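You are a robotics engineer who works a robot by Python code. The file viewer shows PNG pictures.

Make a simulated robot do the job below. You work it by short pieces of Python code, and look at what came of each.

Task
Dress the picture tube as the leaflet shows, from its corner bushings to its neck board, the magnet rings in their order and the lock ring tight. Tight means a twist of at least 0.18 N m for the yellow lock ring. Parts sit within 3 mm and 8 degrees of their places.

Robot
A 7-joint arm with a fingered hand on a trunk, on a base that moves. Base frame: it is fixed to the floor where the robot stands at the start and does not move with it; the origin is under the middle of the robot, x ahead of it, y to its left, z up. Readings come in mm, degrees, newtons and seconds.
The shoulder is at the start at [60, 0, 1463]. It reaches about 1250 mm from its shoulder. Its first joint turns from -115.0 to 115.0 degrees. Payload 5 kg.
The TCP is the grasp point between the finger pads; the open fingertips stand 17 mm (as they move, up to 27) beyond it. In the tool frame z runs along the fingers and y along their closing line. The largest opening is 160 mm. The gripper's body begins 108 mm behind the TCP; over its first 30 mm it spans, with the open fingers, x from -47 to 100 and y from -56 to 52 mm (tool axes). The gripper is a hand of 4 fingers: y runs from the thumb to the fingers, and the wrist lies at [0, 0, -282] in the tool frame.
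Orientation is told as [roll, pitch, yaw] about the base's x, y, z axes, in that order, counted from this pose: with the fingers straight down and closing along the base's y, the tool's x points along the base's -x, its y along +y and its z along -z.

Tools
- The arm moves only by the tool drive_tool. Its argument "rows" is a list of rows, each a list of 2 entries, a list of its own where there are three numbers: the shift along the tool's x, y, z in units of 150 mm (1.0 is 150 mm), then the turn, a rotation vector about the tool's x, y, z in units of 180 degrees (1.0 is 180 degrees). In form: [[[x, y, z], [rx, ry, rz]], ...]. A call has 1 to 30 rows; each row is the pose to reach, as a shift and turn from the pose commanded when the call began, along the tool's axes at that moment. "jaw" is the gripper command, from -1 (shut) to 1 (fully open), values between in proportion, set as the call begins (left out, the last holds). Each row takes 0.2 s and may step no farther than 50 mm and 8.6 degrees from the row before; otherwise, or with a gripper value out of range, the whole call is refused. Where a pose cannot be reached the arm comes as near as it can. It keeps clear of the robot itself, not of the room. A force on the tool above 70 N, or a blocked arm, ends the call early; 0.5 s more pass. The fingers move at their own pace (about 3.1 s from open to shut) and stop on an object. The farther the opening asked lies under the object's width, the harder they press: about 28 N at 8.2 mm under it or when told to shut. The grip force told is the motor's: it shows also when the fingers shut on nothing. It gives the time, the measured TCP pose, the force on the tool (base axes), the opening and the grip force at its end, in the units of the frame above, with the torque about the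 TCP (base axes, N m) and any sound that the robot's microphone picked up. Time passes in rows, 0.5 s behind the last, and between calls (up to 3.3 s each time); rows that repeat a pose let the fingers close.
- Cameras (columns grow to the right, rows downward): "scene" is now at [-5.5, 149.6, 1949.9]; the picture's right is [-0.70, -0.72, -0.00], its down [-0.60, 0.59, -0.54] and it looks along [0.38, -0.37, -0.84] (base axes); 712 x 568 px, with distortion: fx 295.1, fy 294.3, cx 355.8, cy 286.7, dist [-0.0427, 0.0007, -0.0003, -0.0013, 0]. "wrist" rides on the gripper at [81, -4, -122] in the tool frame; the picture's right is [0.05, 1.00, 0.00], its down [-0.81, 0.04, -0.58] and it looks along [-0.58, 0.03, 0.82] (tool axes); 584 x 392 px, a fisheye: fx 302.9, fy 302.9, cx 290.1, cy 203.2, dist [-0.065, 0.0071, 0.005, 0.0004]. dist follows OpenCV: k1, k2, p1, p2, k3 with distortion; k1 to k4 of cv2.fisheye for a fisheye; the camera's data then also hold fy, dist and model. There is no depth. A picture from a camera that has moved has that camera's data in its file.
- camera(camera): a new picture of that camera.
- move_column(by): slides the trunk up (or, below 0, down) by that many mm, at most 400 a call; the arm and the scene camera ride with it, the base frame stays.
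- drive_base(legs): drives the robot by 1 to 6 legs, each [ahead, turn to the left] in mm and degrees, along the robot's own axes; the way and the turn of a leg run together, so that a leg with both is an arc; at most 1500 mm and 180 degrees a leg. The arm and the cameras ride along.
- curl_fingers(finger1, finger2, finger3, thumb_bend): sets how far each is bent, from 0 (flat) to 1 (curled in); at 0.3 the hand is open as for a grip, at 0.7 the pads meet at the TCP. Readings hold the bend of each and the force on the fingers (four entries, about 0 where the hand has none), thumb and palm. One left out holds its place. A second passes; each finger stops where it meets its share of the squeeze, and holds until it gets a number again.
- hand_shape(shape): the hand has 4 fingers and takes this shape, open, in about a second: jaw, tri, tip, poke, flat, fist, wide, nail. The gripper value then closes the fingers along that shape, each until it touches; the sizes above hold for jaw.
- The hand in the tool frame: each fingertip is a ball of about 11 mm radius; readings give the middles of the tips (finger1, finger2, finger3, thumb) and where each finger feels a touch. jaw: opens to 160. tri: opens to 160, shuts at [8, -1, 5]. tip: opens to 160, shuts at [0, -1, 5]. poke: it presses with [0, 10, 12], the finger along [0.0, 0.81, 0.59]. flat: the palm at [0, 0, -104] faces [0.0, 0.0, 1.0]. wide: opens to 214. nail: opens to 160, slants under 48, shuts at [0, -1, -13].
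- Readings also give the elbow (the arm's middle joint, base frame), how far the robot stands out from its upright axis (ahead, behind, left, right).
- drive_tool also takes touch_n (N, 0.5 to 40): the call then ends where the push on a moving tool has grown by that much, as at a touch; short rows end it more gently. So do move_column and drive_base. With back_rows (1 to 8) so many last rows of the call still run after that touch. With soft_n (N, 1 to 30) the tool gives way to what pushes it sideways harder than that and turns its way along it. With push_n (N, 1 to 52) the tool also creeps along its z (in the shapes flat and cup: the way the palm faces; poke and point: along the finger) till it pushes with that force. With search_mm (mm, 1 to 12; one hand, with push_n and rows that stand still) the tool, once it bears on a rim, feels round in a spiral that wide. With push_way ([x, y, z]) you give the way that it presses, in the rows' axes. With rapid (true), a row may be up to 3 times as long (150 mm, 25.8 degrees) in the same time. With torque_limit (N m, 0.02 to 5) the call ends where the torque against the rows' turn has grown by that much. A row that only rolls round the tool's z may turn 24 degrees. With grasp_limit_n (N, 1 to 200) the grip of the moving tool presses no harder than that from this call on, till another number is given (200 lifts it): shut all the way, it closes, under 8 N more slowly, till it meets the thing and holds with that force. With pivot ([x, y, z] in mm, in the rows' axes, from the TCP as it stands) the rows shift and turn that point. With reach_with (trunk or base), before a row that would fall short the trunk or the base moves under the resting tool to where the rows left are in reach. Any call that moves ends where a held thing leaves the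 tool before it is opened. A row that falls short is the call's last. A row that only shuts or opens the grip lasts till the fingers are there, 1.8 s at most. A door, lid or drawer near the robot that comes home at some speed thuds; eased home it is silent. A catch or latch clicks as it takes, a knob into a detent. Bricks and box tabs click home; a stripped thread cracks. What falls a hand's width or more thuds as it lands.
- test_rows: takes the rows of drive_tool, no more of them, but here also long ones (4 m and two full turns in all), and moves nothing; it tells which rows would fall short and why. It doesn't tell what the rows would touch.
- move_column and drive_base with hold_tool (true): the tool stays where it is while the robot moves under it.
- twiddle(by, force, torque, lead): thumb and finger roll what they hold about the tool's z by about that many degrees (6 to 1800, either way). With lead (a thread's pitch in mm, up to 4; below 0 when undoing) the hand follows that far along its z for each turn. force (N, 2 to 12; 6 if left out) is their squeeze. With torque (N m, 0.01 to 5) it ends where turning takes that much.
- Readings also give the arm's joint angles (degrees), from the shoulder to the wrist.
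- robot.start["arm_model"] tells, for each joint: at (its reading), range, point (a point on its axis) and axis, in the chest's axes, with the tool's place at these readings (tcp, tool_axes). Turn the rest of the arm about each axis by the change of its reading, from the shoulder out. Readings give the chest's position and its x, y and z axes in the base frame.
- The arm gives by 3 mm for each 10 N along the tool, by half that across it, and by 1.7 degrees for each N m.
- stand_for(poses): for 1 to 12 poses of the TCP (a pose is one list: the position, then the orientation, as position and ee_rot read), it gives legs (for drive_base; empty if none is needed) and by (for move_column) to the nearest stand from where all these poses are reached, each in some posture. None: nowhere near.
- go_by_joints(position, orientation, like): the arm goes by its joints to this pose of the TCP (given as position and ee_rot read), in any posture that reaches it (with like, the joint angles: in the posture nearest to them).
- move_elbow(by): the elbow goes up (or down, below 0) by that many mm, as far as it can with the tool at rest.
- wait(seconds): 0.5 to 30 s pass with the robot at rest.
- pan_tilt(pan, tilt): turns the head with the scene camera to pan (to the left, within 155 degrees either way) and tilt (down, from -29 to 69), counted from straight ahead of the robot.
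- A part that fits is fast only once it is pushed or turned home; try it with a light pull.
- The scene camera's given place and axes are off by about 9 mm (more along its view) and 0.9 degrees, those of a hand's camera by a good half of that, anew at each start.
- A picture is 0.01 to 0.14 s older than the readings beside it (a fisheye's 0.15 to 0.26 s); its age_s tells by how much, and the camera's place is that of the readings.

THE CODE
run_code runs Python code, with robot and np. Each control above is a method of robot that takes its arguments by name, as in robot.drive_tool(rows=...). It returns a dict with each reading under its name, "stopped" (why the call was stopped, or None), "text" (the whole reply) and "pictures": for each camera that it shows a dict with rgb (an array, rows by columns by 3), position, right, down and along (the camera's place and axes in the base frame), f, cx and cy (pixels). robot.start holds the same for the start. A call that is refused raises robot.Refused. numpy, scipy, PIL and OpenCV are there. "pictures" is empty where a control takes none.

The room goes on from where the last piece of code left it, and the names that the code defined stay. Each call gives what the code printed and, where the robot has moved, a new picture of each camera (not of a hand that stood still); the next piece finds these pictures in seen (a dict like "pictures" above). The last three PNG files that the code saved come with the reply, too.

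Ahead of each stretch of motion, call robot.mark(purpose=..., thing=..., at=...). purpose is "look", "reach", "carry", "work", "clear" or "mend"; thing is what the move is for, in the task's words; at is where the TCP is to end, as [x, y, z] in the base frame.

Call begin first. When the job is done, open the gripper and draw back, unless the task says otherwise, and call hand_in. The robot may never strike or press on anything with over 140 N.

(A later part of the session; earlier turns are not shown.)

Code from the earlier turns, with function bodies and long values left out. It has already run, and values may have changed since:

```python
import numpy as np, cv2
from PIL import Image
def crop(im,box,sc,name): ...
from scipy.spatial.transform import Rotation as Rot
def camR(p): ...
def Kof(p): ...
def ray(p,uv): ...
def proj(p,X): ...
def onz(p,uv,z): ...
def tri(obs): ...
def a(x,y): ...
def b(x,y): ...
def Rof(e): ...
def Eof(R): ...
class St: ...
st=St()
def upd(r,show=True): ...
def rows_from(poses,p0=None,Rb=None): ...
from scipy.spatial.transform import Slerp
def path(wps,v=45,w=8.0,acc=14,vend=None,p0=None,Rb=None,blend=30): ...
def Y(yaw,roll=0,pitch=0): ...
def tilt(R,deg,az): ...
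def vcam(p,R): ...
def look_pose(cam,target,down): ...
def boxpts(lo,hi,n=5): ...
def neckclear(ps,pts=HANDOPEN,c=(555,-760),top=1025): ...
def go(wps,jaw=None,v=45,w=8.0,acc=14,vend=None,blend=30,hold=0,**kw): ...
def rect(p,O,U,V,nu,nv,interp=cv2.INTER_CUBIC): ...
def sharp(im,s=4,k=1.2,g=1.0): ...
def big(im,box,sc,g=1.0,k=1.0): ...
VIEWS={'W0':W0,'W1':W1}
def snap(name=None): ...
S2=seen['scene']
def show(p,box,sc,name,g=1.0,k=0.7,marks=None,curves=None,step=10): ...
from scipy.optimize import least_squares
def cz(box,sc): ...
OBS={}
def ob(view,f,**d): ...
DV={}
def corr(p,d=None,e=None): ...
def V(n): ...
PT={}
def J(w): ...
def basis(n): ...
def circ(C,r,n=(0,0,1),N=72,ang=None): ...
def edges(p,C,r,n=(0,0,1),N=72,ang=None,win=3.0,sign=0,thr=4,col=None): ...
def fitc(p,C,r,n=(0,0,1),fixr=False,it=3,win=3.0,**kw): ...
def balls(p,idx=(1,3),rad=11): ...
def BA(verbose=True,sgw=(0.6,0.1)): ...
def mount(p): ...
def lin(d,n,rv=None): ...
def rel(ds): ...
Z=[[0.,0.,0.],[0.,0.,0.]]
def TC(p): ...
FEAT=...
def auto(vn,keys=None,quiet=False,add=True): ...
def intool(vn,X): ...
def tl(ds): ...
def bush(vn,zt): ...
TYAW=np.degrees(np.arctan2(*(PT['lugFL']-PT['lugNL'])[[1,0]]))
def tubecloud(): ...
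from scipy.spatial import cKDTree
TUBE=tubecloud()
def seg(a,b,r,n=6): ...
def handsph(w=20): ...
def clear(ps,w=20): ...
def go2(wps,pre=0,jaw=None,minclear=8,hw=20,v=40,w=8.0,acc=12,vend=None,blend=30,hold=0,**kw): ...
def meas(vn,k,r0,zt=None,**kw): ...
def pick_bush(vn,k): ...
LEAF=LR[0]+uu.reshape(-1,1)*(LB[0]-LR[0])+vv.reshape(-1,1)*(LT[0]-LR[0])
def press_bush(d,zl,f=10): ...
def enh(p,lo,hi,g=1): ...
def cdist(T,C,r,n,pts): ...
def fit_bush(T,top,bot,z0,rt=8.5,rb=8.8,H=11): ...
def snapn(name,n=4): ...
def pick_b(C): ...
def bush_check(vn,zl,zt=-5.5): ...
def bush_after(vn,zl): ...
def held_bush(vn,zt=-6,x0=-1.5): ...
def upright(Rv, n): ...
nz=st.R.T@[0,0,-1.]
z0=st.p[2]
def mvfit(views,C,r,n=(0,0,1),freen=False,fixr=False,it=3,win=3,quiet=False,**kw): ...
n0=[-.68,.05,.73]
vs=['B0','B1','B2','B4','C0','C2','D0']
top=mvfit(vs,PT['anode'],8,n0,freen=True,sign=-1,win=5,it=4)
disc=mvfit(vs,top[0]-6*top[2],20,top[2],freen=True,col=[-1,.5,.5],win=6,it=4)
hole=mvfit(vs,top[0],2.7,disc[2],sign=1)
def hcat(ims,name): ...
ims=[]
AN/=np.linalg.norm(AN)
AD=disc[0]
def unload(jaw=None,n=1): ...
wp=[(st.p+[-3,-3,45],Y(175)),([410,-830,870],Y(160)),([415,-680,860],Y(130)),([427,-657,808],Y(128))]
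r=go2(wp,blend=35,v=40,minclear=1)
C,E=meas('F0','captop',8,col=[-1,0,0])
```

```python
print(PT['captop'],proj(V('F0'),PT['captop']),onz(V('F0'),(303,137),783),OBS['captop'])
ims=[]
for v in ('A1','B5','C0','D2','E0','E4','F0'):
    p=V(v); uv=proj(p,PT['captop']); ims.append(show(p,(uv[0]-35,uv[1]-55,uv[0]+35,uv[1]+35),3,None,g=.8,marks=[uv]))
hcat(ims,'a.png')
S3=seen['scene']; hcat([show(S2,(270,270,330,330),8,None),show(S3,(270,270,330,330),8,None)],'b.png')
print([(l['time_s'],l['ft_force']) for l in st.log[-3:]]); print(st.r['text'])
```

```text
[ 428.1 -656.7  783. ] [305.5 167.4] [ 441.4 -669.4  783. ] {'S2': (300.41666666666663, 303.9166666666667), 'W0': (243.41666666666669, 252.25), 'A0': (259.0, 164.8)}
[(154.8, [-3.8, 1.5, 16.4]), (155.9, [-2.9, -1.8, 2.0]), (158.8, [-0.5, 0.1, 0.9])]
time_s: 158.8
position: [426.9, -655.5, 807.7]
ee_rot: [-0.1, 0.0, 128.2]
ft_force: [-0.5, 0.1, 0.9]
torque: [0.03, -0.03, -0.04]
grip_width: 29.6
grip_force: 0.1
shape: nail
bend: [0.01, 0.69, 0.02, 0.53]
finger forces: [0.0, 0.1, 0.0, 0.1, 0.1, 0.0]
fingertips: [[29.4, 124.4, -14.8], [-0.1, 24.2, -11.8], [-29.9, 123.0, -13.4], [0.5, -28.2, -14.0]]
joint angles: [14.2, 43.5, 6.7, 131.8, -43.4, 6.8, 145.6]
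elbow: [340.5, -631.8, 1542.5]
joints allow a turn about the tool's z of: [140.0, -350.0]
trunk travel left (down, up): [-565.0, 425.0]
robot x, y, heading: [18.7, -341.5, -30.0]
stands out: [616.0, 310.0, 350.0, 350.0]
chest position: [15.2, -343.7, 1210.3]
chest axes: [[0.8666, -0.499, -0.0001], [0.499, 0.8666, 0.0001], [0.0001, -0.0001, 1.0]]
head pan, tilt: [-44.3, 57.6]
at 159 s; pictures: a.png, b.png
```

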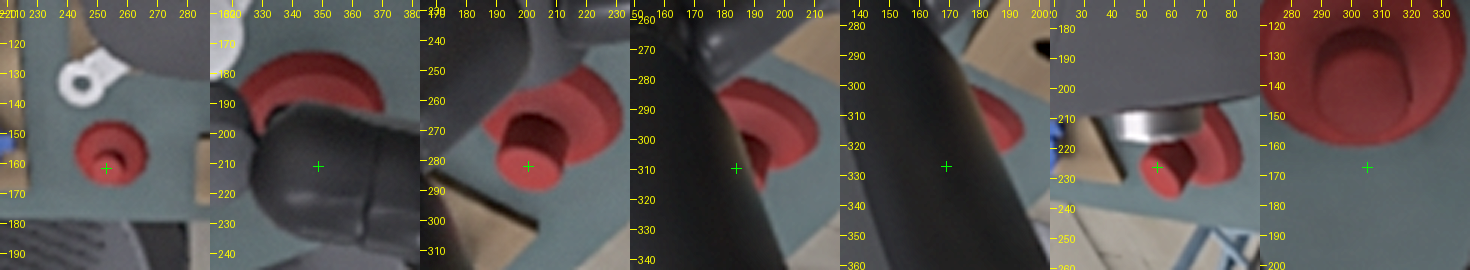

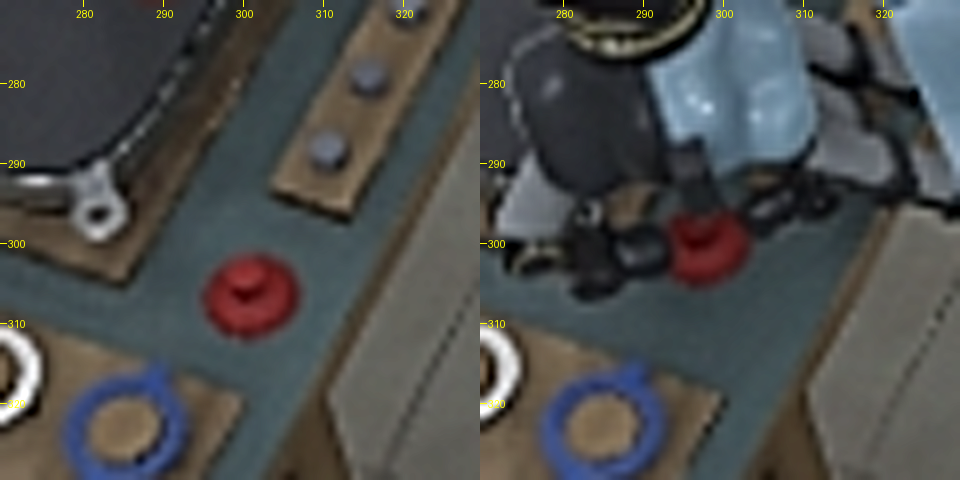

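```python
p=V('F0'); print('NL lug',fitc(p,PT['lugNL'],11.8,sign=-1)[:3],PT['lugNL']); print('h1',fitc(p,PT['h1'],5.1,sign=1)[:3],PT['h1'])
base=fitc(p,onz(p,(303,126),763),19,col=[-1,1,0],win=5); print('skirt',base[:3])
old=mvfit(['A0','A1','B0','B5','B10','C0','E3'],[428,-656.7,763],19,col=[-1,1,0])
oldk=mvfit(['A1','B2','C0','E3','E4'],[428,-656.7,783],8,sign=-1,win=2.5)
k=fitc(p,[base[0][0],base[0][1],783],8,sign=-1,win=3,thr=2); print('knob',k[:3])
show(p,(255,85,355,175),9,'a.png',curves=[base[3],k[3]],g=.8)
T=TC(VIEWS['F0'])
for uv in [(190,192),(115,243),(412,206)]:
    d=ray(T,uv); print(uv,T['position']+d*(13-T['position'][0])/d[0])
```

```text
NL lug (array([ 491.4, -653.5,  811.3]), np.float64(11.731932849087526), np.float64(0.08319556033468345)) [ 491.6 -653.9  811.3]
h1 (array([ 416. , -730.5,  772.8]), np.float64(5.366765045619099), np.float64(0.025961158794689965)) [ 416.5 -730.5  772.8]
skirt (array([ 439.5, -667.4,  763. ]), np.float64(21.43661274240629), np.float64(0.056026992375965534))
C [ 427.4 -656.3  761.6] r 21.62 n [0.0, 0.0, 1.0] {'A0': 0.41, 'A1': 0.37, 'B0': 0.16, 'B5': 0.21, 'B10': 0.89, 'C0': 0.78, 'E3': 0.53}
C [ 427.6 -657.1  783.6] r 7.61 n [0.0, 0.0, 1.0] {'A1': 0.17, 'B2': 0.25, 'C0': 0.21, 'E3': 0.38, 'E4': 0.82}
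knob (array([ 439.2, -667.5,  783. ]), np.float64(7.630172038602586), np.float64(0.13702778675793592))
(190, 192) [ 13.  -50.3 -20.8]
(115, 243) [ 13.  -70.8 -55.7]
(412, 206) [ 13.   44.3 -24.2]
at 159 s; pictures: a.png
```

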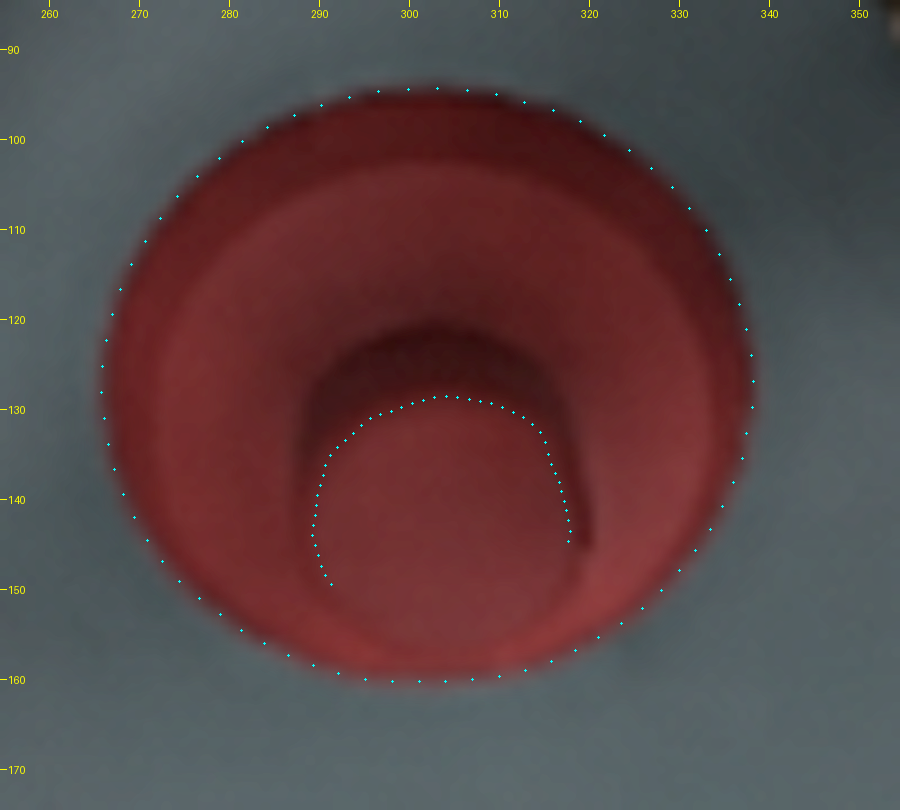

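```python
OBS.pop('captop'); PT['captop']=np.array([439.4,-667.5,783.5]); PT['capbase']=np.array([439.4,-667.5,762.])
r=go2([([440,-668,796],Y(150))],v=25,acc=10,minclear=3); snapn('F1'); auto('F1',['w1','h1'],quiet=True); BA(False)
Cb,E=meas('F1','capbase',21.5,col=[-1,1,0],ang=(-110,110)); C=Cb-[0,0,21.5]; print(C)
T=TC(VIEWS['F1']); show(T,(245,120,365,230),7,'a.png',curves=[E,proj(T,circ(C,7.6,N=30))],g=.8)
```

```text
rows 5 clear (np.float64(36.9), 4, [85.0, -4.0, -128.0, 22.0])
t 160.3 p [440.9, -666.4, 794.7] e [0.2, -0.1, 149.7] F [0.5, 0.3, 1.4] T [0.0, 0.04, 0.0] w 29.6 g 0.1 stop None
   j [17.8, 46.0, 10.7, 128.9, -54.1, 9.8, 133.7] ff [0.1, 0.1, 0.0, 0.1, 0.0, 0.0] []
capbase tool [12.8  3.3 34. ] r 21.43 res 0.03 72
[12.8  3.3 12.5]
at 160 s; pictures: scene, wrist, a.png
```

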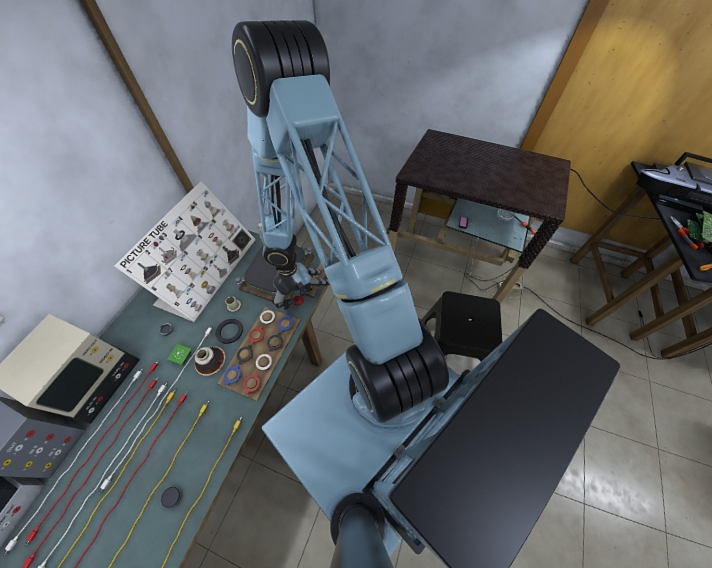

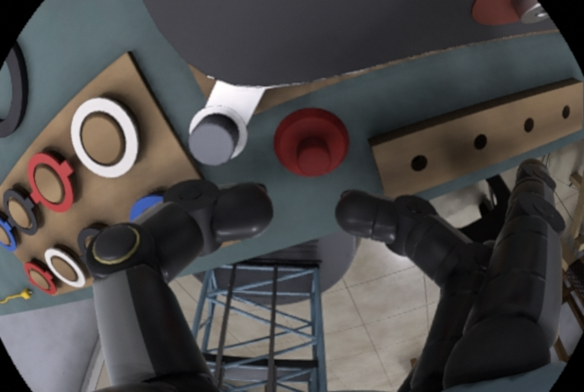

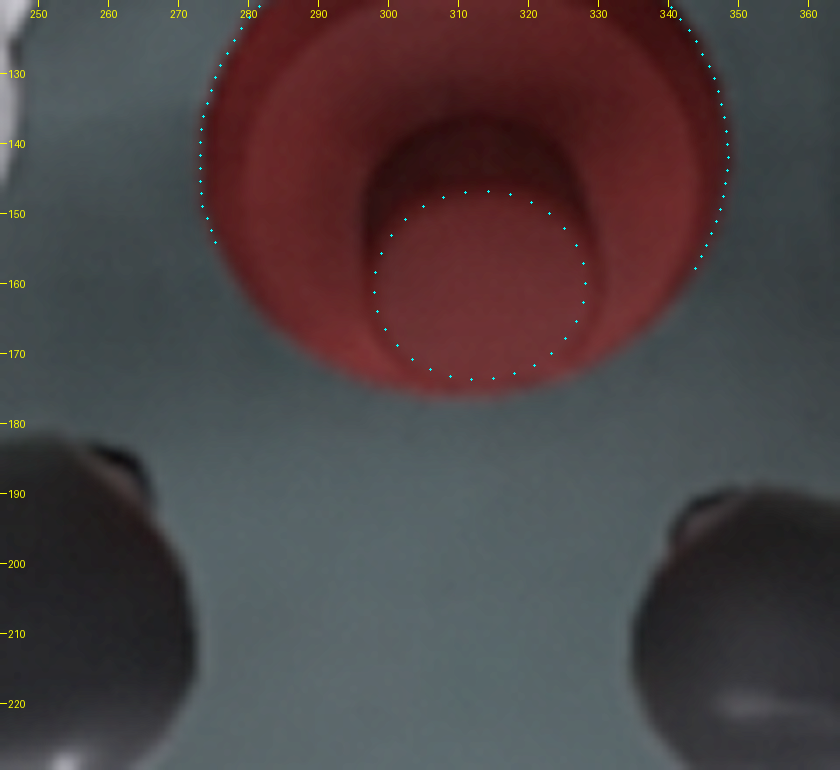

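```python
S4=seen['scene']
def capnow(vn):
    p=V(vn); im=p['rgb'].astype(int); m=(im[...,0]-im[...,1]>25); m[:60]=0; m[:,:200]=0; m[:,420:]=0
    ys,xs=np.nonzero(m); C=onz(p,(xs.mean(),ys.mean()),762); C,r_,e,E=fitc(p,C,21.5,col=[-1,1,0],win=5); print(vn,C,round(r_,2)); return C
capnow('F0');capnow('F1')
r=upd(robot.wait(seconds=1.5)); print(r['text'][:400]); snapn('F2'); capnow('F2')
hcat([show(S3,(260,265,340,335),8,None,g=.7),show(S4,(260,265,340,335),8,None,g=.7)],'a.png')
```

```text
F0 [ 439.3 -667.1  762. ] 21.53
F1 [ 449.9 -676.7  762. ] 21.47
t 161.8 p [440.8, -666.7, 794.8] e [0.2, -0.2, 149.7] F [-0.5, -0.2, -0.3] T [0.01, 0.01, 0.01] w 29.6 g 0.0 stop None
time_s: 161.8
position: [440.8, -666.7, 794.8]
ee_rot: [0.2, -0.2, 149.7]
ft_force: [-0.5, -0.2, -0.3]
mean force: [0.11, 0.16, 0.04]
torque: [0.01, 0.01, 0.01]
grip_width: 29.6
grip_force: 0.0
shape: nail
bend: [0.01, 0.69, 0.02, 0.53]
finger forces: [0.1, 0.0, 0.0, 0.1, 0.0, 0.0]
fingertips: [[29.4, 124.4, -14.8], [-0.1, 24.2, -11.8], [-29.9, 123.0, -13.4], [0.5, -28.2, -14.0]]
joint angles: [17
F2 [ 450.4 -676.9  762. ] 21.53
at 162 s; pictures: scene, wrist, a.png
```

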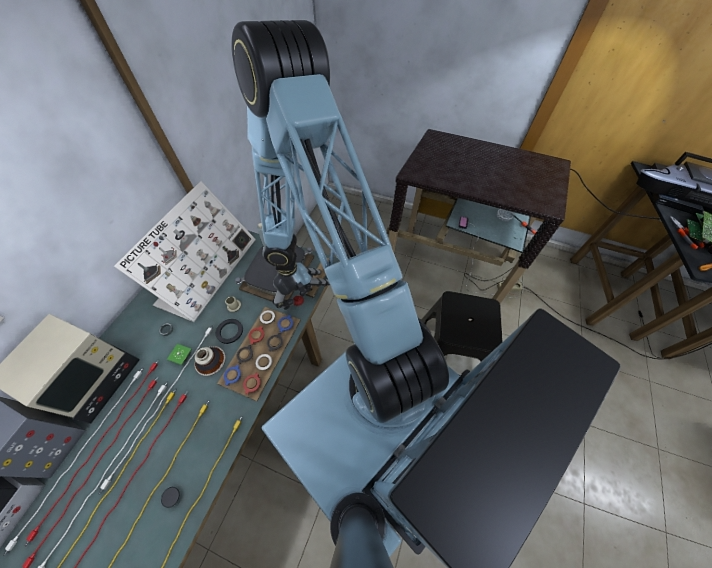

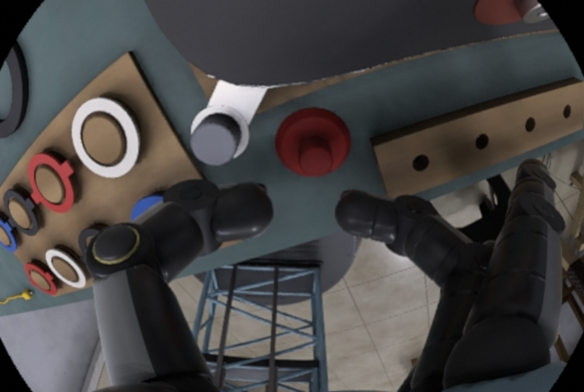

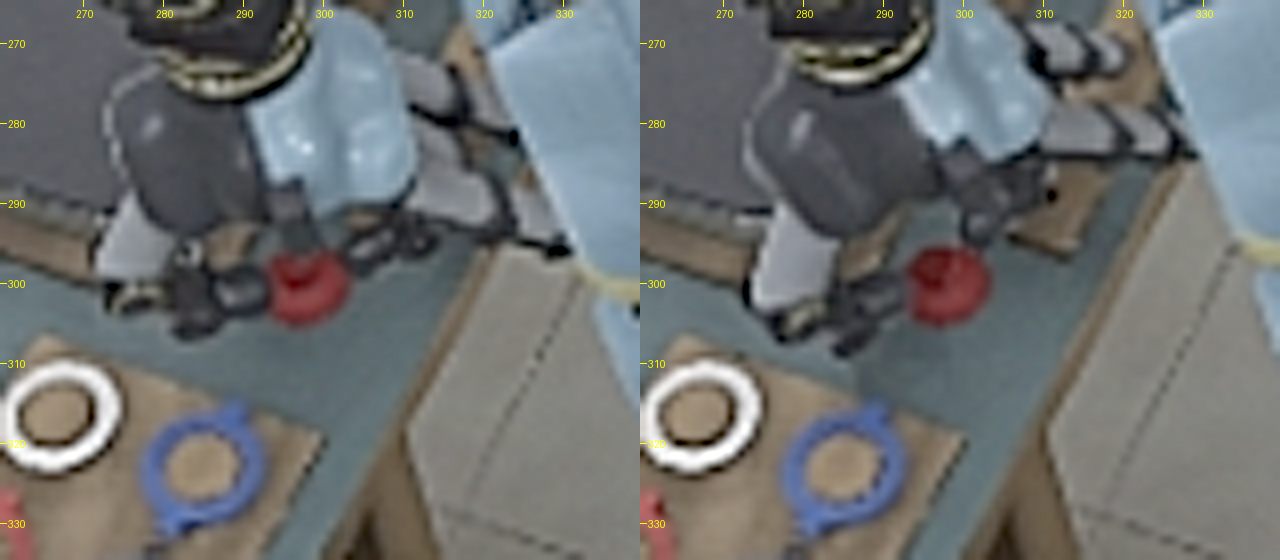

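```python
PT['captop']=np.array([450.2,-676.8,783.5]); PT['capbase']=np.array([450.2,-676.8,762.])
robot.mark(purpose='reach',thing='anode cap',at=[450,-677,778])
r=go2([([451,-678,791],Y(168))],v=25,acc=10,minclear=3); snapn('F3'); auto('F3',['w1','h1'],quiet=True); BA(False)
Cb,E=meas('F3','capbase',21.5,col=[-1,1,0],ang=(-90,90)); C=Cb-[0,0,21.5]; print(C)
T=TC(VIEWS['F3']); show(T,(245,120,365,230),7,'a.png',curves=[E,proj(T,circ(C,7.6,N=30))],g=.8)
```

```text
rows 5 clear (np.float64(14.2), 4, [30.0, 85.0, -18.0, 12.0])
t 163.1 p [448.8, -677.5, 790.9] e [0.2, -0.1, 168.0] F [-0.2, 0.5, -0.1] T [0.0, 0.0, 0.02] w 29.6 g 0.0 stop None
   j [22.0, 47.4, 15.0, 127.0, -59.7, 12.8, 119.3] ff [0.1, 0.0, 0.0, 0.1, 0.0, 0.1] []
capbase tool [-1.3 -1.6 29.4] r 21.44 res 0.04 72
[-1.3 -1.6  7.9]
at 163 s; pictures: scene, wrist, a.png
```

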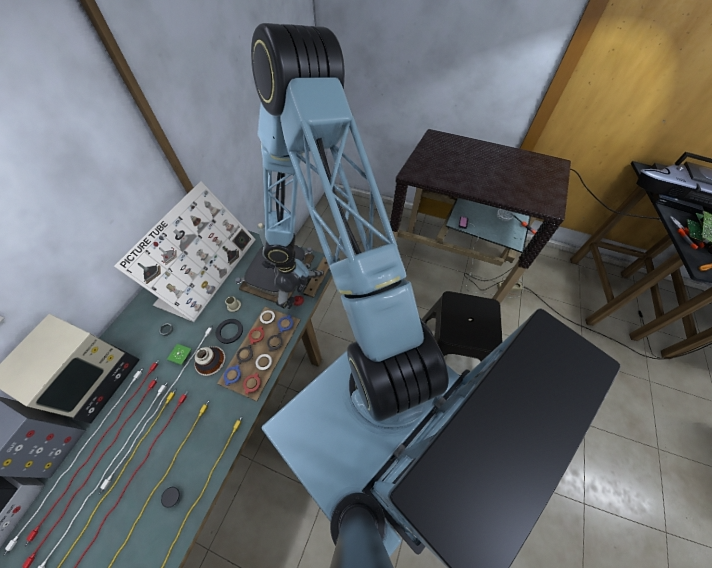

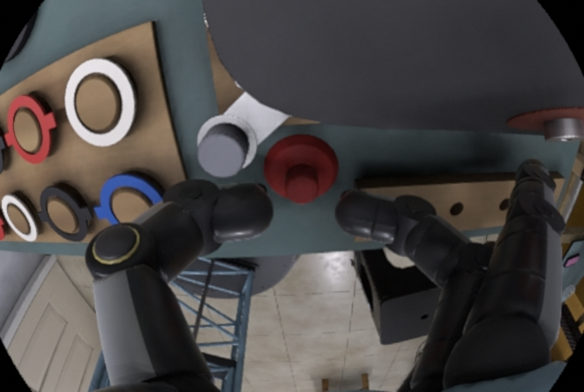

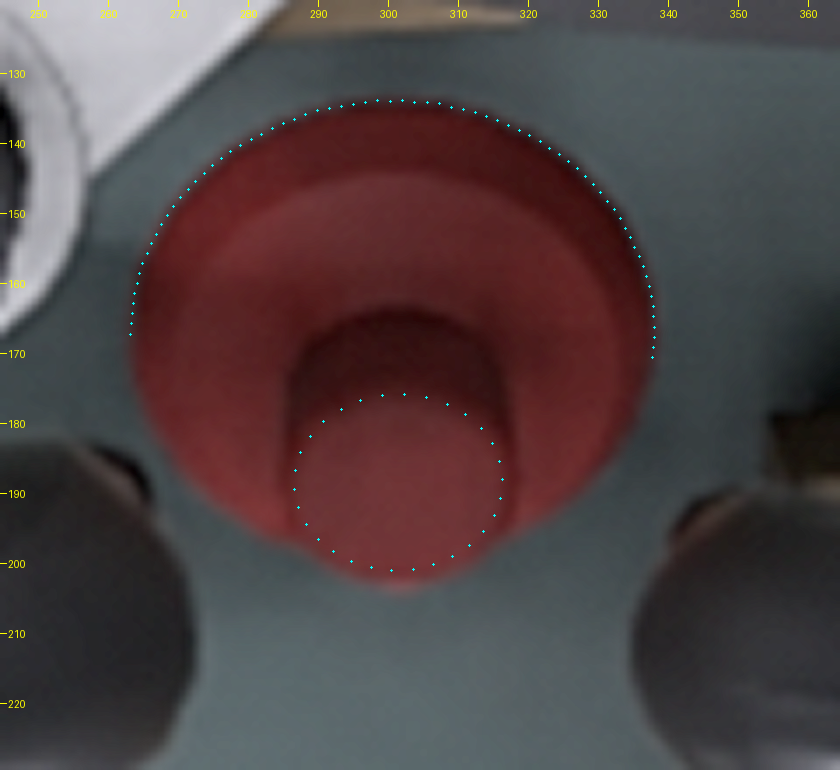

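```python
C=Cb-[0,0,23]; d=C-np.array([-1.0,-1.8,-6.3])
r=upd(robot.drive_tool(rows=tl([[d[0],d[1],d[2]*f] for f in (.45,.85,1)])))
r=upd(robot.drive_tool(rows=[Z]*5,jaw=-1,grasp_limit_n=11)); print(r['fingertips'],r['finger forces'],r.get('touch'),st.R.T@r['ft_force']); snapn('F4')
assert min(r['finger forces'][1],r['finger forces'][4])>3
robot.mark(purpose='carry',thing='anode cap',at=[504,-767,852])
r=upd(robot.drive_tool(rows=rel([[0,0,z] for z in (3,8,15,24)]))); print(r['fingertips'],r['finger forces'],r.get('touch')); snapn('F5')
ims=[]
for v in('F4','F5'):
    T=TC(VIEWS[v]); o=fitc(T,[-1,-1.8,16.7],21.45,col=[-1,1,0],ang=(-85,85)); print(o[:3]); ims.append(show(enh(T,5,150,.8),(250,135,355,230),7,None,curves=[o[3]]))
hcat(ims,'a.png')
```

```text
t 164.2 p [450.4, -678.2, 778.8] e [0.1, -0.1, 167.9] F [1.4, -0.4, 0.5] T [0.02, -0.03, 0.02] w 29.6 g 0.2 stop None
t 166.7 p [450.5, -678.3, 779.1] e [0.2, -0.1, 167.9] F [-1.0, -0.1, 2.4] T [-0.19, 0.08, 0.02] w 6.0 g 10.9 stop None
[[30.6, 98.8, 2.9], [-0.5, 11.4, -11.8], [-29.3, 109.3, -1.9], [0.0, -18.5, -13.5]] [0.0, 10.0, 1.8, 0.0, 10.5, 0.0] [None, [-0.4, 4.6, -2.6], [-29.5, 108.8, 7.0], [-1.5, -11.0, -1.9]] [-1.   0.3 -2.4]
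t 168.0 p [450.3, -677.8, 802.7] e [0.2, -0.1, 168.0] F [0.6, 0.9, -0.6] T [-0.02, 0.0, 0.03] w 5.7 g 10.7 stop None
[[29.9, 94.5, 4.3], [-0.5, 11.4, -11.8], [-29.6, 94.0, 5.2], [0.0, -18.5, -13.5]] [0.0, 10.0, 0.1, 0.0, 10.0, 0.0] [None, [0.1, 4.9, -1.6], None, [-1.2, -10.9, -1.9]]
(array([-0.7, -3.5, 16.7]), np.float64(21.325017192056226), np.float64(0.02136346532704181))
(array([-0.5, -3.5, 16.7]), np.float64(21.35878843715511), np.float64(0.027945511369741993))
at 168 s; pictures: scene, wrist, a.png
```

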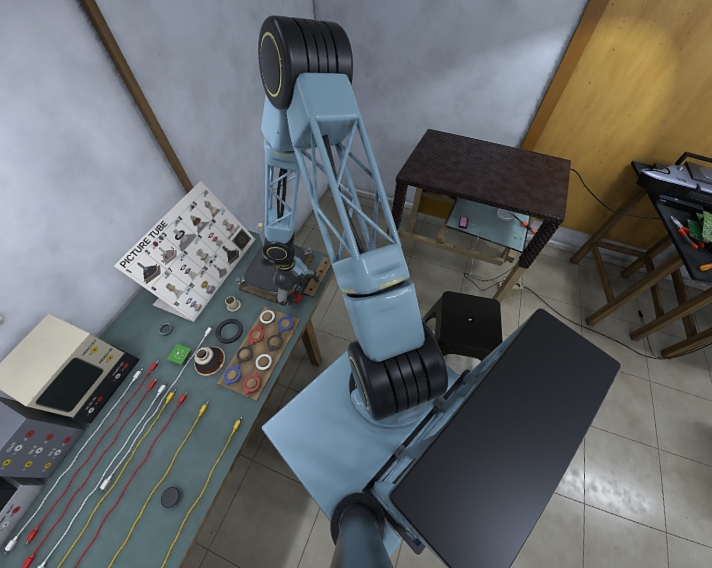

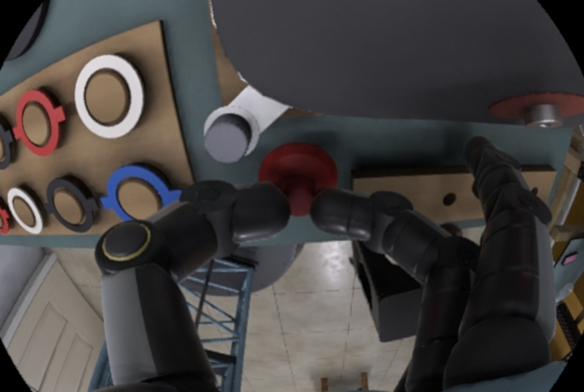

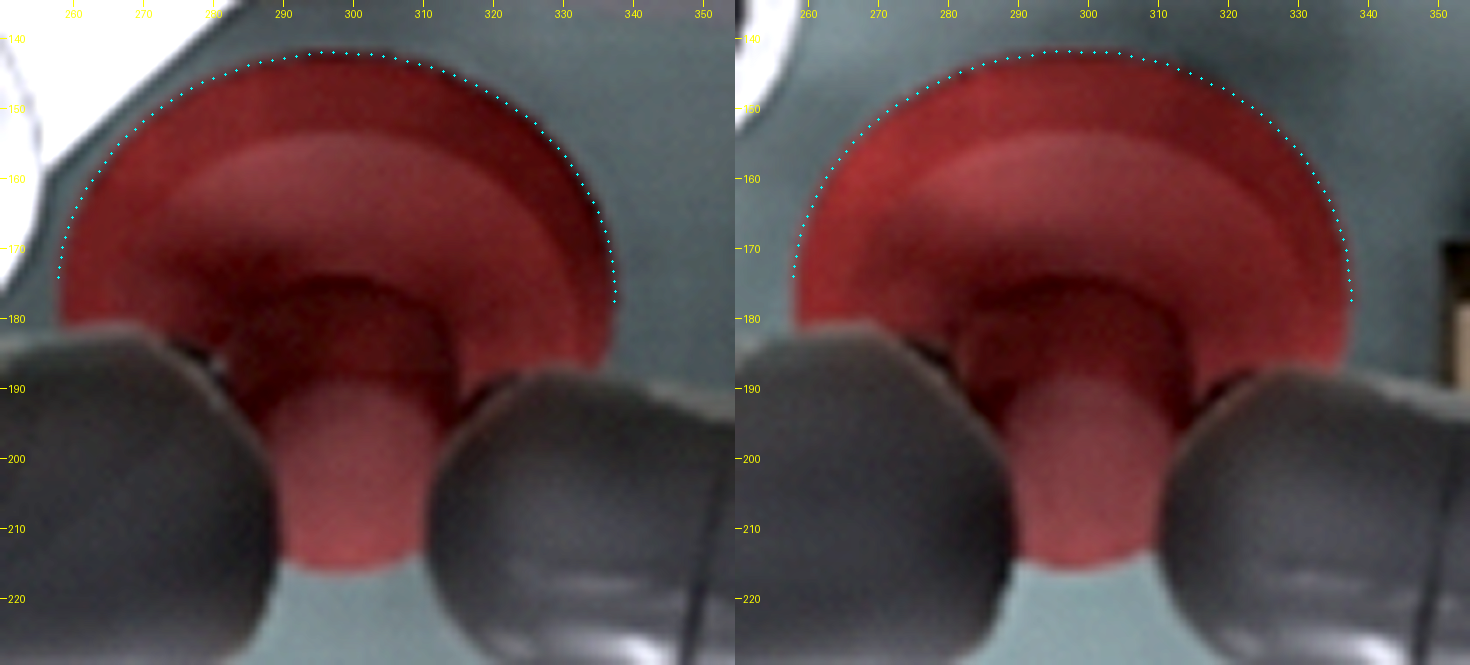

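```python
def handsph(w=20):
    return np.vstack([seg([0,w/2+11,-12],[0,w/2+30,-24],11),seg([0,w/2+30,-24],[0,w/2+45,-55],12),seg([0,w/2+45,-55],[0,45,-110],13),seg([0,-w/2-13,-14],[0,-w/2-36,-21],13),seg([0,-w/2-36,-21],[0,-w/2-56,-56],15),seg([0,-w/2-56,-56],[0,-45,-115],16),
      *[seg([x,y,z],[x,45,-110],11.5) for x in(-30,30) for y,z in((95,5),(123,-13))],seg([60,-4,-130],[85,-4,-128],22,3),seg([0,0,-150],[0,0,-280],55,4)])
BUSH=np.vstack([circ(PT[k]+[0,0,z],9 if z else 12,N=12) for k in('lugNL','lugNR','lugFL','lugFR') for z in(0,11)])
KD=cKDTree(np.vstack([TUBE,LEAF,BUSH]))
capT=np.array([-0.6,-3.5,16.9])
def Rcap(roll):
    z=-AN; x=np.array([0,0,1.])-z*z[2]; x/=np.linalg.norm(x); R=np.array([x,np.cross(z,x),z]).T
    return R@Rot.from_rotvec([0,0,np.radians(roll)]).as_matrix()
for roll in(0,-20,-30,-40,-50):
    R=Rcap(roll); pf=AD-R@capT; print(roll,R[:,1].round(2).tolist(),pf,clear([(pf,R)],10),clear([(pf,R)],28))
Rc=Rcap(-35); ph=AD+48*AN-Rc@capT
Rm=Slerp([0,1],Rot.from_matrix([st.R,Rc]))
wp=[([432,-690,865],Rm(.15).as_matrix()),(ph+35*AN,Rm(.9).as_matrix()),(ph,Rc)]
ps=path(wp,v=35,acc=10); print(len(ps),clear(ps,10)); print(robot.test_rows(rows=rows_from(ps))['text'])
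```

```text
0 [-0.07, -1.0, -0.0] [ 491.3 -770.1  860. ] (np.float64(1.5), 0, [-30.0, 95.0, 5.0, 12.0]) (np.float64(1.5), 0, [-30.0, 95.0, 5.0, 12.0])
-20 [0.11, -0.95, 0.29] [ 491.9 -769.7  861. ] (np.float64(19.5), 0, [0.0, -18.0, -14.0, 13.0]) (np.float64(20.1), 0, [0.0, -27.0, -14.0, 13.0])
-30 [0.2, -0.88, 0.43] [ 492.2 -769.3  861.4] (np.float64(19.6), 0, [0.0, -18.0, -14.0, 13.0]) (np.float64(19.9), 0, [0.0, -27.0, -14.0, 13.0])
-40 [0.28, -0.79, 0.55] [ 492.5 -768.9  861.8] (np.float64(19.4), 0, [0.0, -18.0, -14.0, 13.0]) (np.float64(19.6), 0, [0.0, -27.0, -14.0, 13.0])
-50 [0.35, -0.67, 0.66] [ 492.7 -768.4  862.1] (np.float64(19.2), 0, [0.0, -18.0, -14.0, 13.0]) (np.float64(19.5), 0, [0.0, -27.0, -14.0, 13.0])
13 (np.float64(16.9), 0, [0.0, -41.0, -21.0, 15.0])
every row is in reach
fingertips at the last pose, as now bent (base frame): [[491.0, -831.0, 951.0], [444.0, -777.0, 897.0], [464.0, -863.0, 908.0], [435.0, -751.0, 883.0]]
at 168 s; pictures: scene, wrist
```

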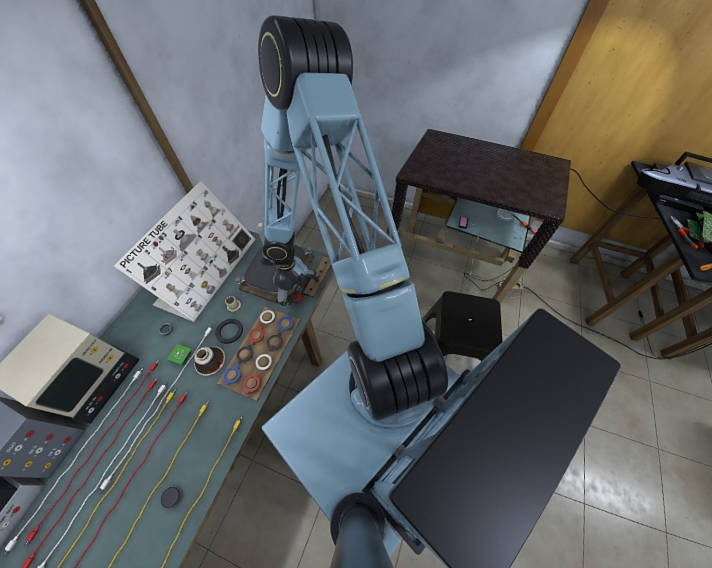

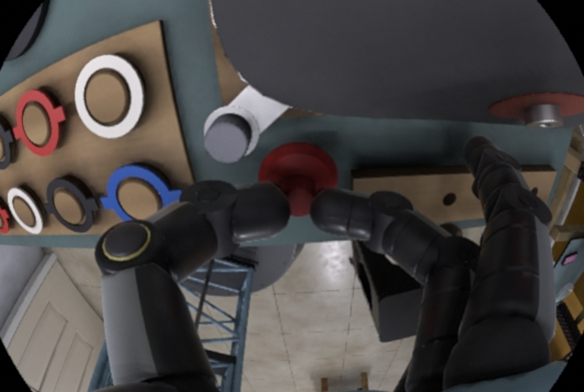

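```python
Rc=Rcap(-25); ph=AD+48*AN-Rc@capT
Rm=Slerp([0,1],Rot.from_matrix([st.R,Rc]))
wp=[([432,-690,865],Rm(.15).as_matrix()),(ph+25*AN,Rm(.9).as_matrix()),(ph,Rc)]
r=go2(wp,v=30,w=6.5,acc=10,hw=10,hold=1); print(r.get('touch'))
def cap_check(vn,s):
    snapn(vn); T=TC(VIEWS[vn]); o=fitc(T,capT,21.4,col=[-1,1,0],ang=(-85,85),fixr=True); print('cap',o[:3])
    nn=st.R.T@AN; Xd=intool(vn,AD); print('map disc',Xd,'n',nn.round(3).tolist())
    return T,o,Xd,nn
T,o,Xd,nn=cap_check('G0',48)
dk=fitc(T,Xd,22,-nn,col=[-1,.5,.5],ang=(-100,100),win=6); print('disc',dk[:3])
bt=fitc(T,dk[0]+6*nn,8.07,-nn,sign=-1,ang=(-90,90),win=4); print('button',bt[:3])
show(enh(T,5,170,.8),(240,90,365,230),7,'a.png',curves=[o[3],dk[3],bt[3]])
```

```text
rows 15 clear (np.float64(16.7), 0, [0.0, -41.0, -21.0, 15.0])
t 171.1 p [450.2, -768.1, 885.3] e [35.0, 50.9, -141.9] F [-0.3, -0.4, -0.6] T [-0.05, 0.0, 0.03] w 5.7 g 10.4 stop None
   j [24.5, 52.1, -15.3, 136.1, -60.5, -72.9, 64.7] ff [0.0, 9.6, 0.0, 0.0, 9.6, 0.0] []
[None, [0.7, 5.7, -1.3], None, [-1.9, -11.0, -1.4]]
cap (array([-0.4, -3.7, 16.9]), 21.4, np.float64(0.03603507146799956))
map disc [ 1.3 -3.1 67.5] n [0.001, -0.001, -1.0]
disc (array([-1.7, -3.8, 67.5]), np.float64(21.964101993817984), np.float64(0.049870317188872804))
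button (array([-0.9, -3.7, 61.5]), np.float64(7.66437854312386), np.float64(0.10627029586099823))
at 171 s; pictures: scene, wrist, a.png
```

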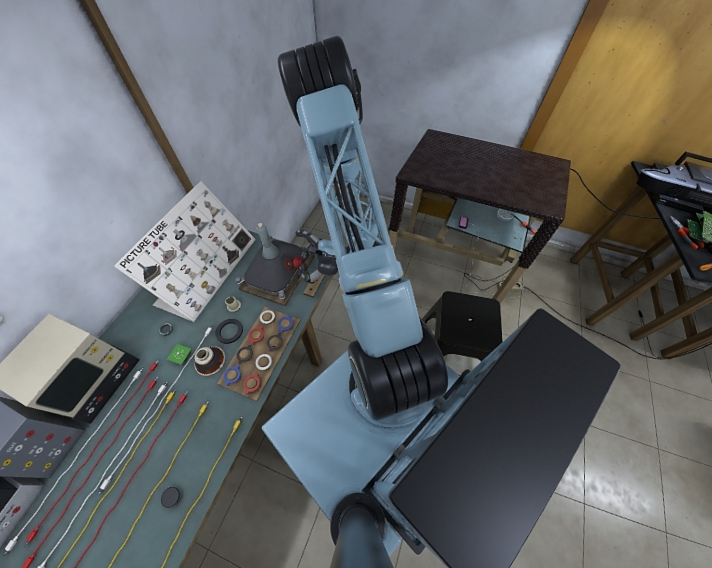

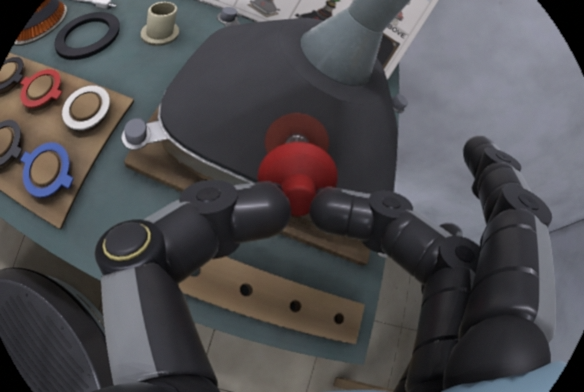

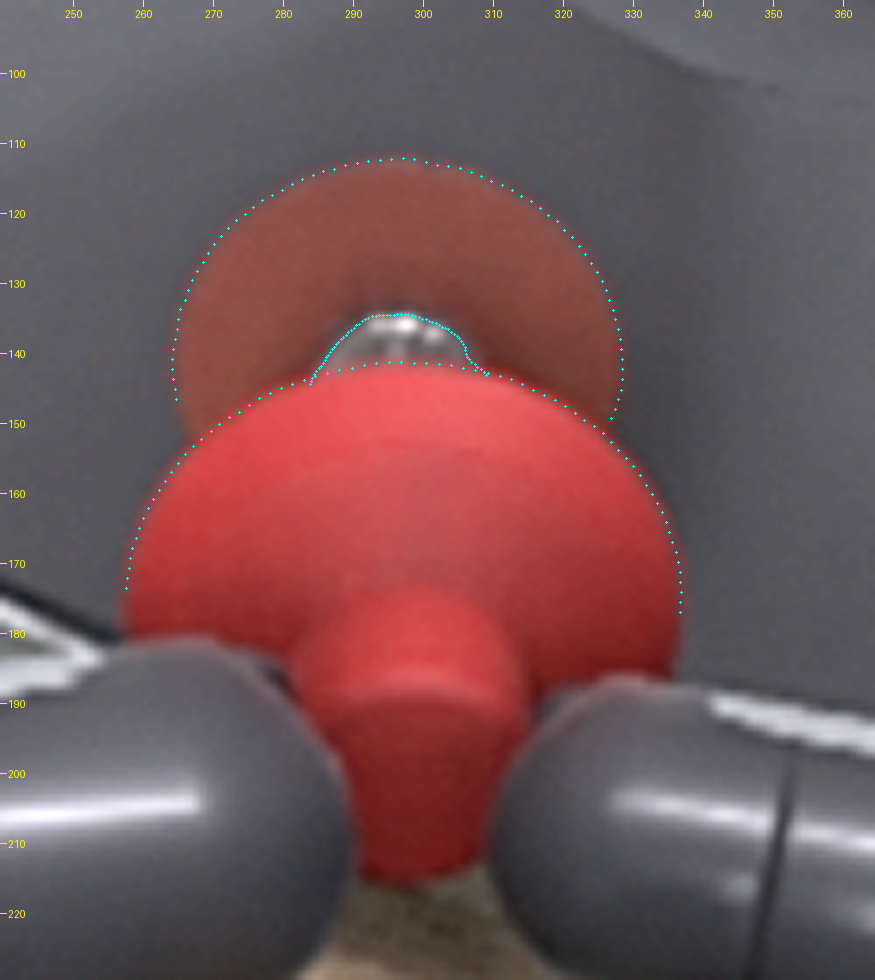

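```python
r=upd(robot.drive_tool(rows=tl([[-1.1,-0.1,z] for z in (8,19,29,35,38)])))
T,o,Xd,nn=cap_check('G1',12)
dk=fitc(T,[-0.6,-3.7,29.5],22,-nn,col=[-1,.5,.5],ang=(-65,65),win=4,fixr=True); print('disc',dk[:3])
show(enh(T,5,170,.8),(240,110,365,230),7,'a.png',curves=[o[3],dk[3]])
```

```text
t 172.5 p [482.1, -769.8, 864.8] e [35.0, 51.0, -142.0] F [-0.1, 0.2, -0.1] T [-0.04, -0.02, 0.0] w 5.7 g 10.3 stop None
cap (array([-0.4, -3.6, 16.9]), 21.4, np.float64(0.049730558026599425))
map disc [ 1.1 -2.9 27.6] n [0.002, 0.0, -1.0]
disc (array([-1.7, -3.6, 29.5]), 22, np.float64(0.04414193674150013))
at 173 s; pictures: scene, wrist, a.png
```

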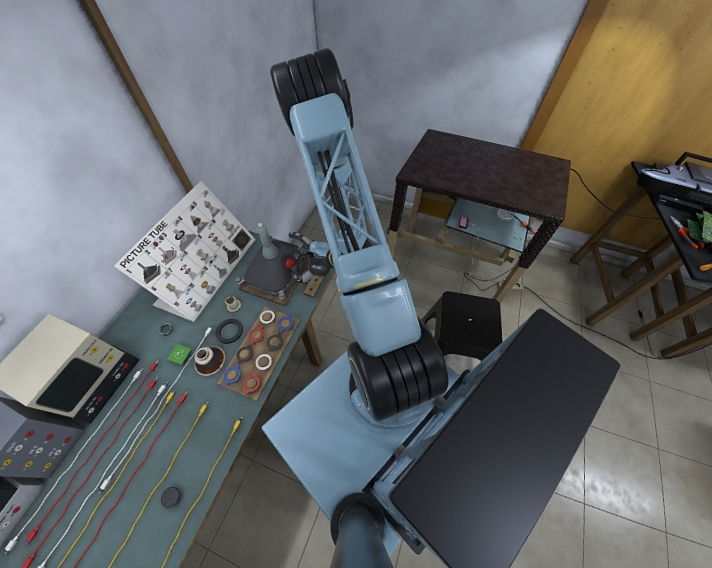

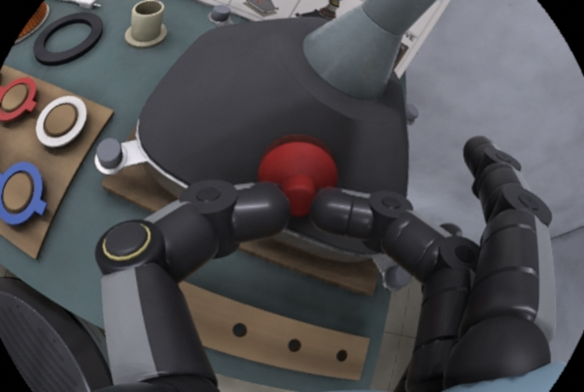

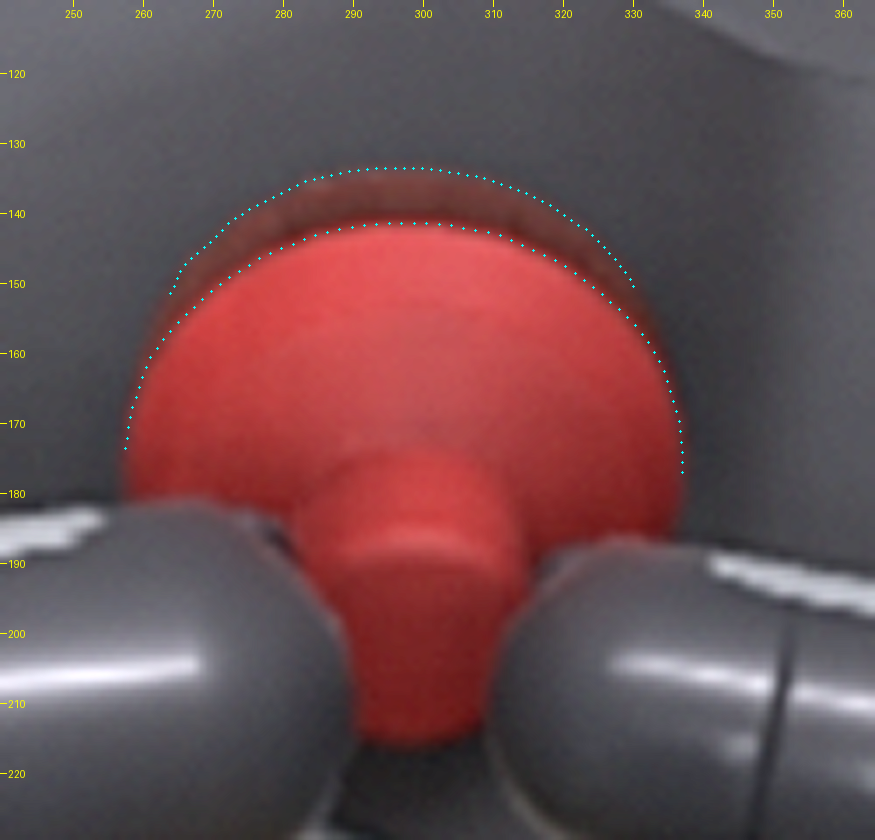

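```python
robot.mark(purpose='work',thing='anode cap',at=[492,-769,860])
p0=st.p.copy()
r=upd(robot.drive_tool(rows=tl([[-0.9,0,z] for z in (2,4,5.5,7,8.5,10,11.5,13,14.5)]),touch_n=3)); print(st.R.T@(st.p-p0),st.R.T@r['ft_force'],r['finger forces'])
T,o,Xd,nn=cap_check('G2',5)
show(enh(T,5,170,.8),(240,120,365,230),7,'a.png',curves=[o[3]])
```

```text
t 173.6 p [483.2, -770.3, 862.4] e [35.0, 50.9, -142.0] F [-0.5, -0.3, 0.6] T [0.05, -0.01, -0.01] w 5.8 g 11.2 stop stopped in row 3: the force on the tool changed by as much as was asked; the commanded pose now lies on the row's line, as far along as the tool got
[-1.5 -0.2  2.2] [ 0.1  0.4 -0.7] [0.0, 10.7, 0.0, 0.0, 10.7, 0.0]
cap (array([-0.4, -3.4, 16.9]), 21.4, np.float64(0.04366801563275757))
map disc [ 3.3 -3.9 25.1] n [0.001, 0.0, -1.0]
at 174 s; pictures: scene, wrist, a.png
```

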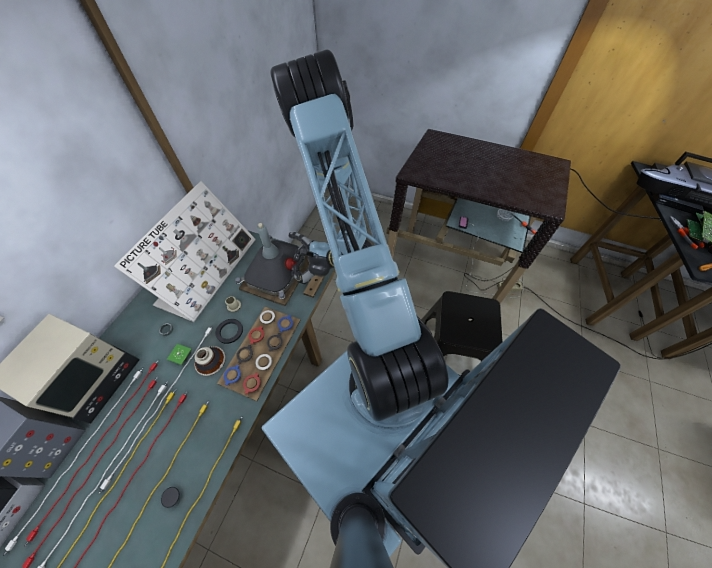

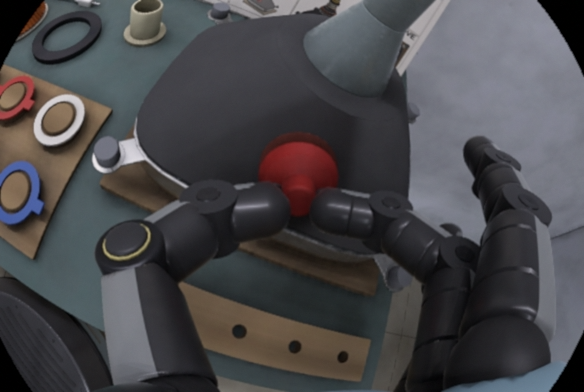

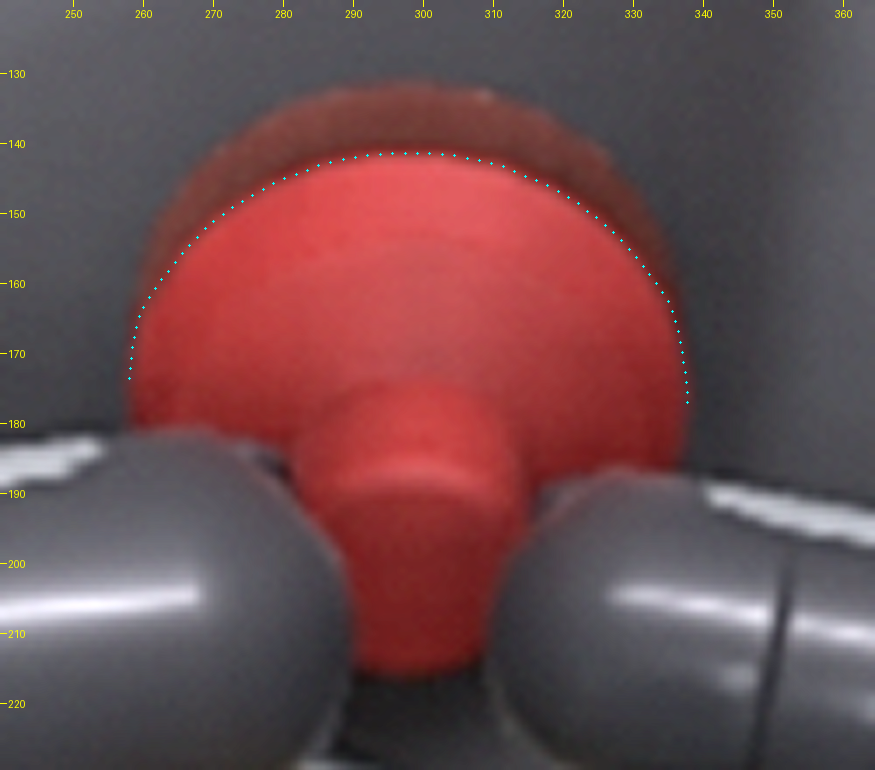

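```python
for i,k in enumerate(('h2','h3','h4')): PT[k]=PT['h1']+(i+1)*45*np.array([np.sin(np.radians(TYAW)),-np.cos(np.radians(TYAW)),0]); FEAT[k]=(5.3,dict(sign=1))
FEAT['h1']=(5.3,dict(sign=1)); FEAT.pop('lugNR',None)
PT['bNL']=PT['lugNL']+[0,0,11.5]; FEAT['bNL']=(8.2,dict(col=[0,0,1]))
for v in('F0','F1','F3','E2','D0'): auto(v,['h1','h2','h3','h4'] if v[0]=='F' else ['h1','h2'],quiet=True)
for v in('G0','G1','G2'): auto(v,['h2','h3','h4','w1','r1','bl1','holder','rubber'])
BA(False)
for v in('G0','G1','G2'): print(v,DV[v].round(2).tolist(),intool(v,AD))
d2=mvfit(vs+['F3','G0'],AD,22,AN,freen=True,col=[-1,.5,.5],win=3,it=3)
for v in('G0','G1','G2'):
    T=TC(VIEWS[v]); X=intool(v,d2[0]); dk=fitc(T,X,22,col=[-1,.5,.5],ang=(-70,70) if v!='G0' else (-100,100),win=3); print(v,'map',X,'fit',dk[:3])
```

```text
G0 h2 [ 410.7 -775.8  772.4] 5.14 72 True
G0 h3 [ 407.1 -820.3  772.4] 5.09 72 True
G0 h4 [ 403.6 -864.9  772.4] 5.05 72 True
G0 w1 [ 516.5 -579.5  779.4] 25.69 71 False
G0 r1 [ 522.3 -507.6  778.8] 25.77 55 False
G0 bl1 [ 446.6 -573.3  778. ] 25.82 64 True
G0 rubber [ 624.2 -499.   762.8] 29.66 38 False
G1 h2 [ 411.5 -775.   772.4] 5.26 72 True
G1 h3 [ 407.8 -819.6  772.4] 5.22 72 True
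G1 h4 [ 404.2 -864.1  772.4] 5.15 72 True
G1 w1 [ 518.4 -578.4  779.4] 25.77 72 True
G1 r1 [ 524.  -505.8  778.8] 26.05 43 True
G1 bl1 [ 448.  -571.7  778. ] 25.99 48 True
G1 rubber [ 628.5 -495.2  762.8] 26.53 37 False
G2 h2 [ 411.6 -775.9  772.4] 5.29 72 True
G2 h3 [ 407.9 -820.5  772.4] 5.22 72 True
G2 h4 [ 404.2 -865.1  772.4] 5.17 72 True
G2 w1 [ 519.1 -578.8  779.4] 25.87 72 True
G2 r1 [ 525.  -505.9  778.8] 26.21 40 True
G2 bl1 [ 448.5 -572.   778. ] 26.07 45 True
G2 rubber [ 629.3 -494.8  762.8] 26.52 36 False
G0 [-0.1, -0.75, -0.72, 0.06, -0.07, 0.09] [ 0.1 -2.8 67.5]
G1 [0.19, -0.07, -0.6, 0.03, -0.03, 0.02] [ 0.6 -3.  28. ]
G2 [-0.55, 0.04, -0.3, 0.04, -0.09, -0.04] [ 3.1 -3.  25.3]
C [ 504.9 -768.1  849.8] r 22.05 n [-0.856, 0.071, 0.511] 0.33
G0 map [-1.3 -2.8 67.4] fit (array([-1. , -3.2, 67.4]), np.float64(21.893320371120804), np.float64(0.04790539242537051))
G1 map [-0.8 -3.  27.9] fit (array([ 0.1, -3.1, 27.9]), np.float64(21.395036841206153), np.float64(0.057530001745265125))
G2 map [ 1.8 -3.  25.2] fit (array([ 2.1, -3. , 25.2]), np.float64(21.697321057377483), np.float64(0.048806969802718925))
at 174 s; pictures: none, as the robot has not moved
```

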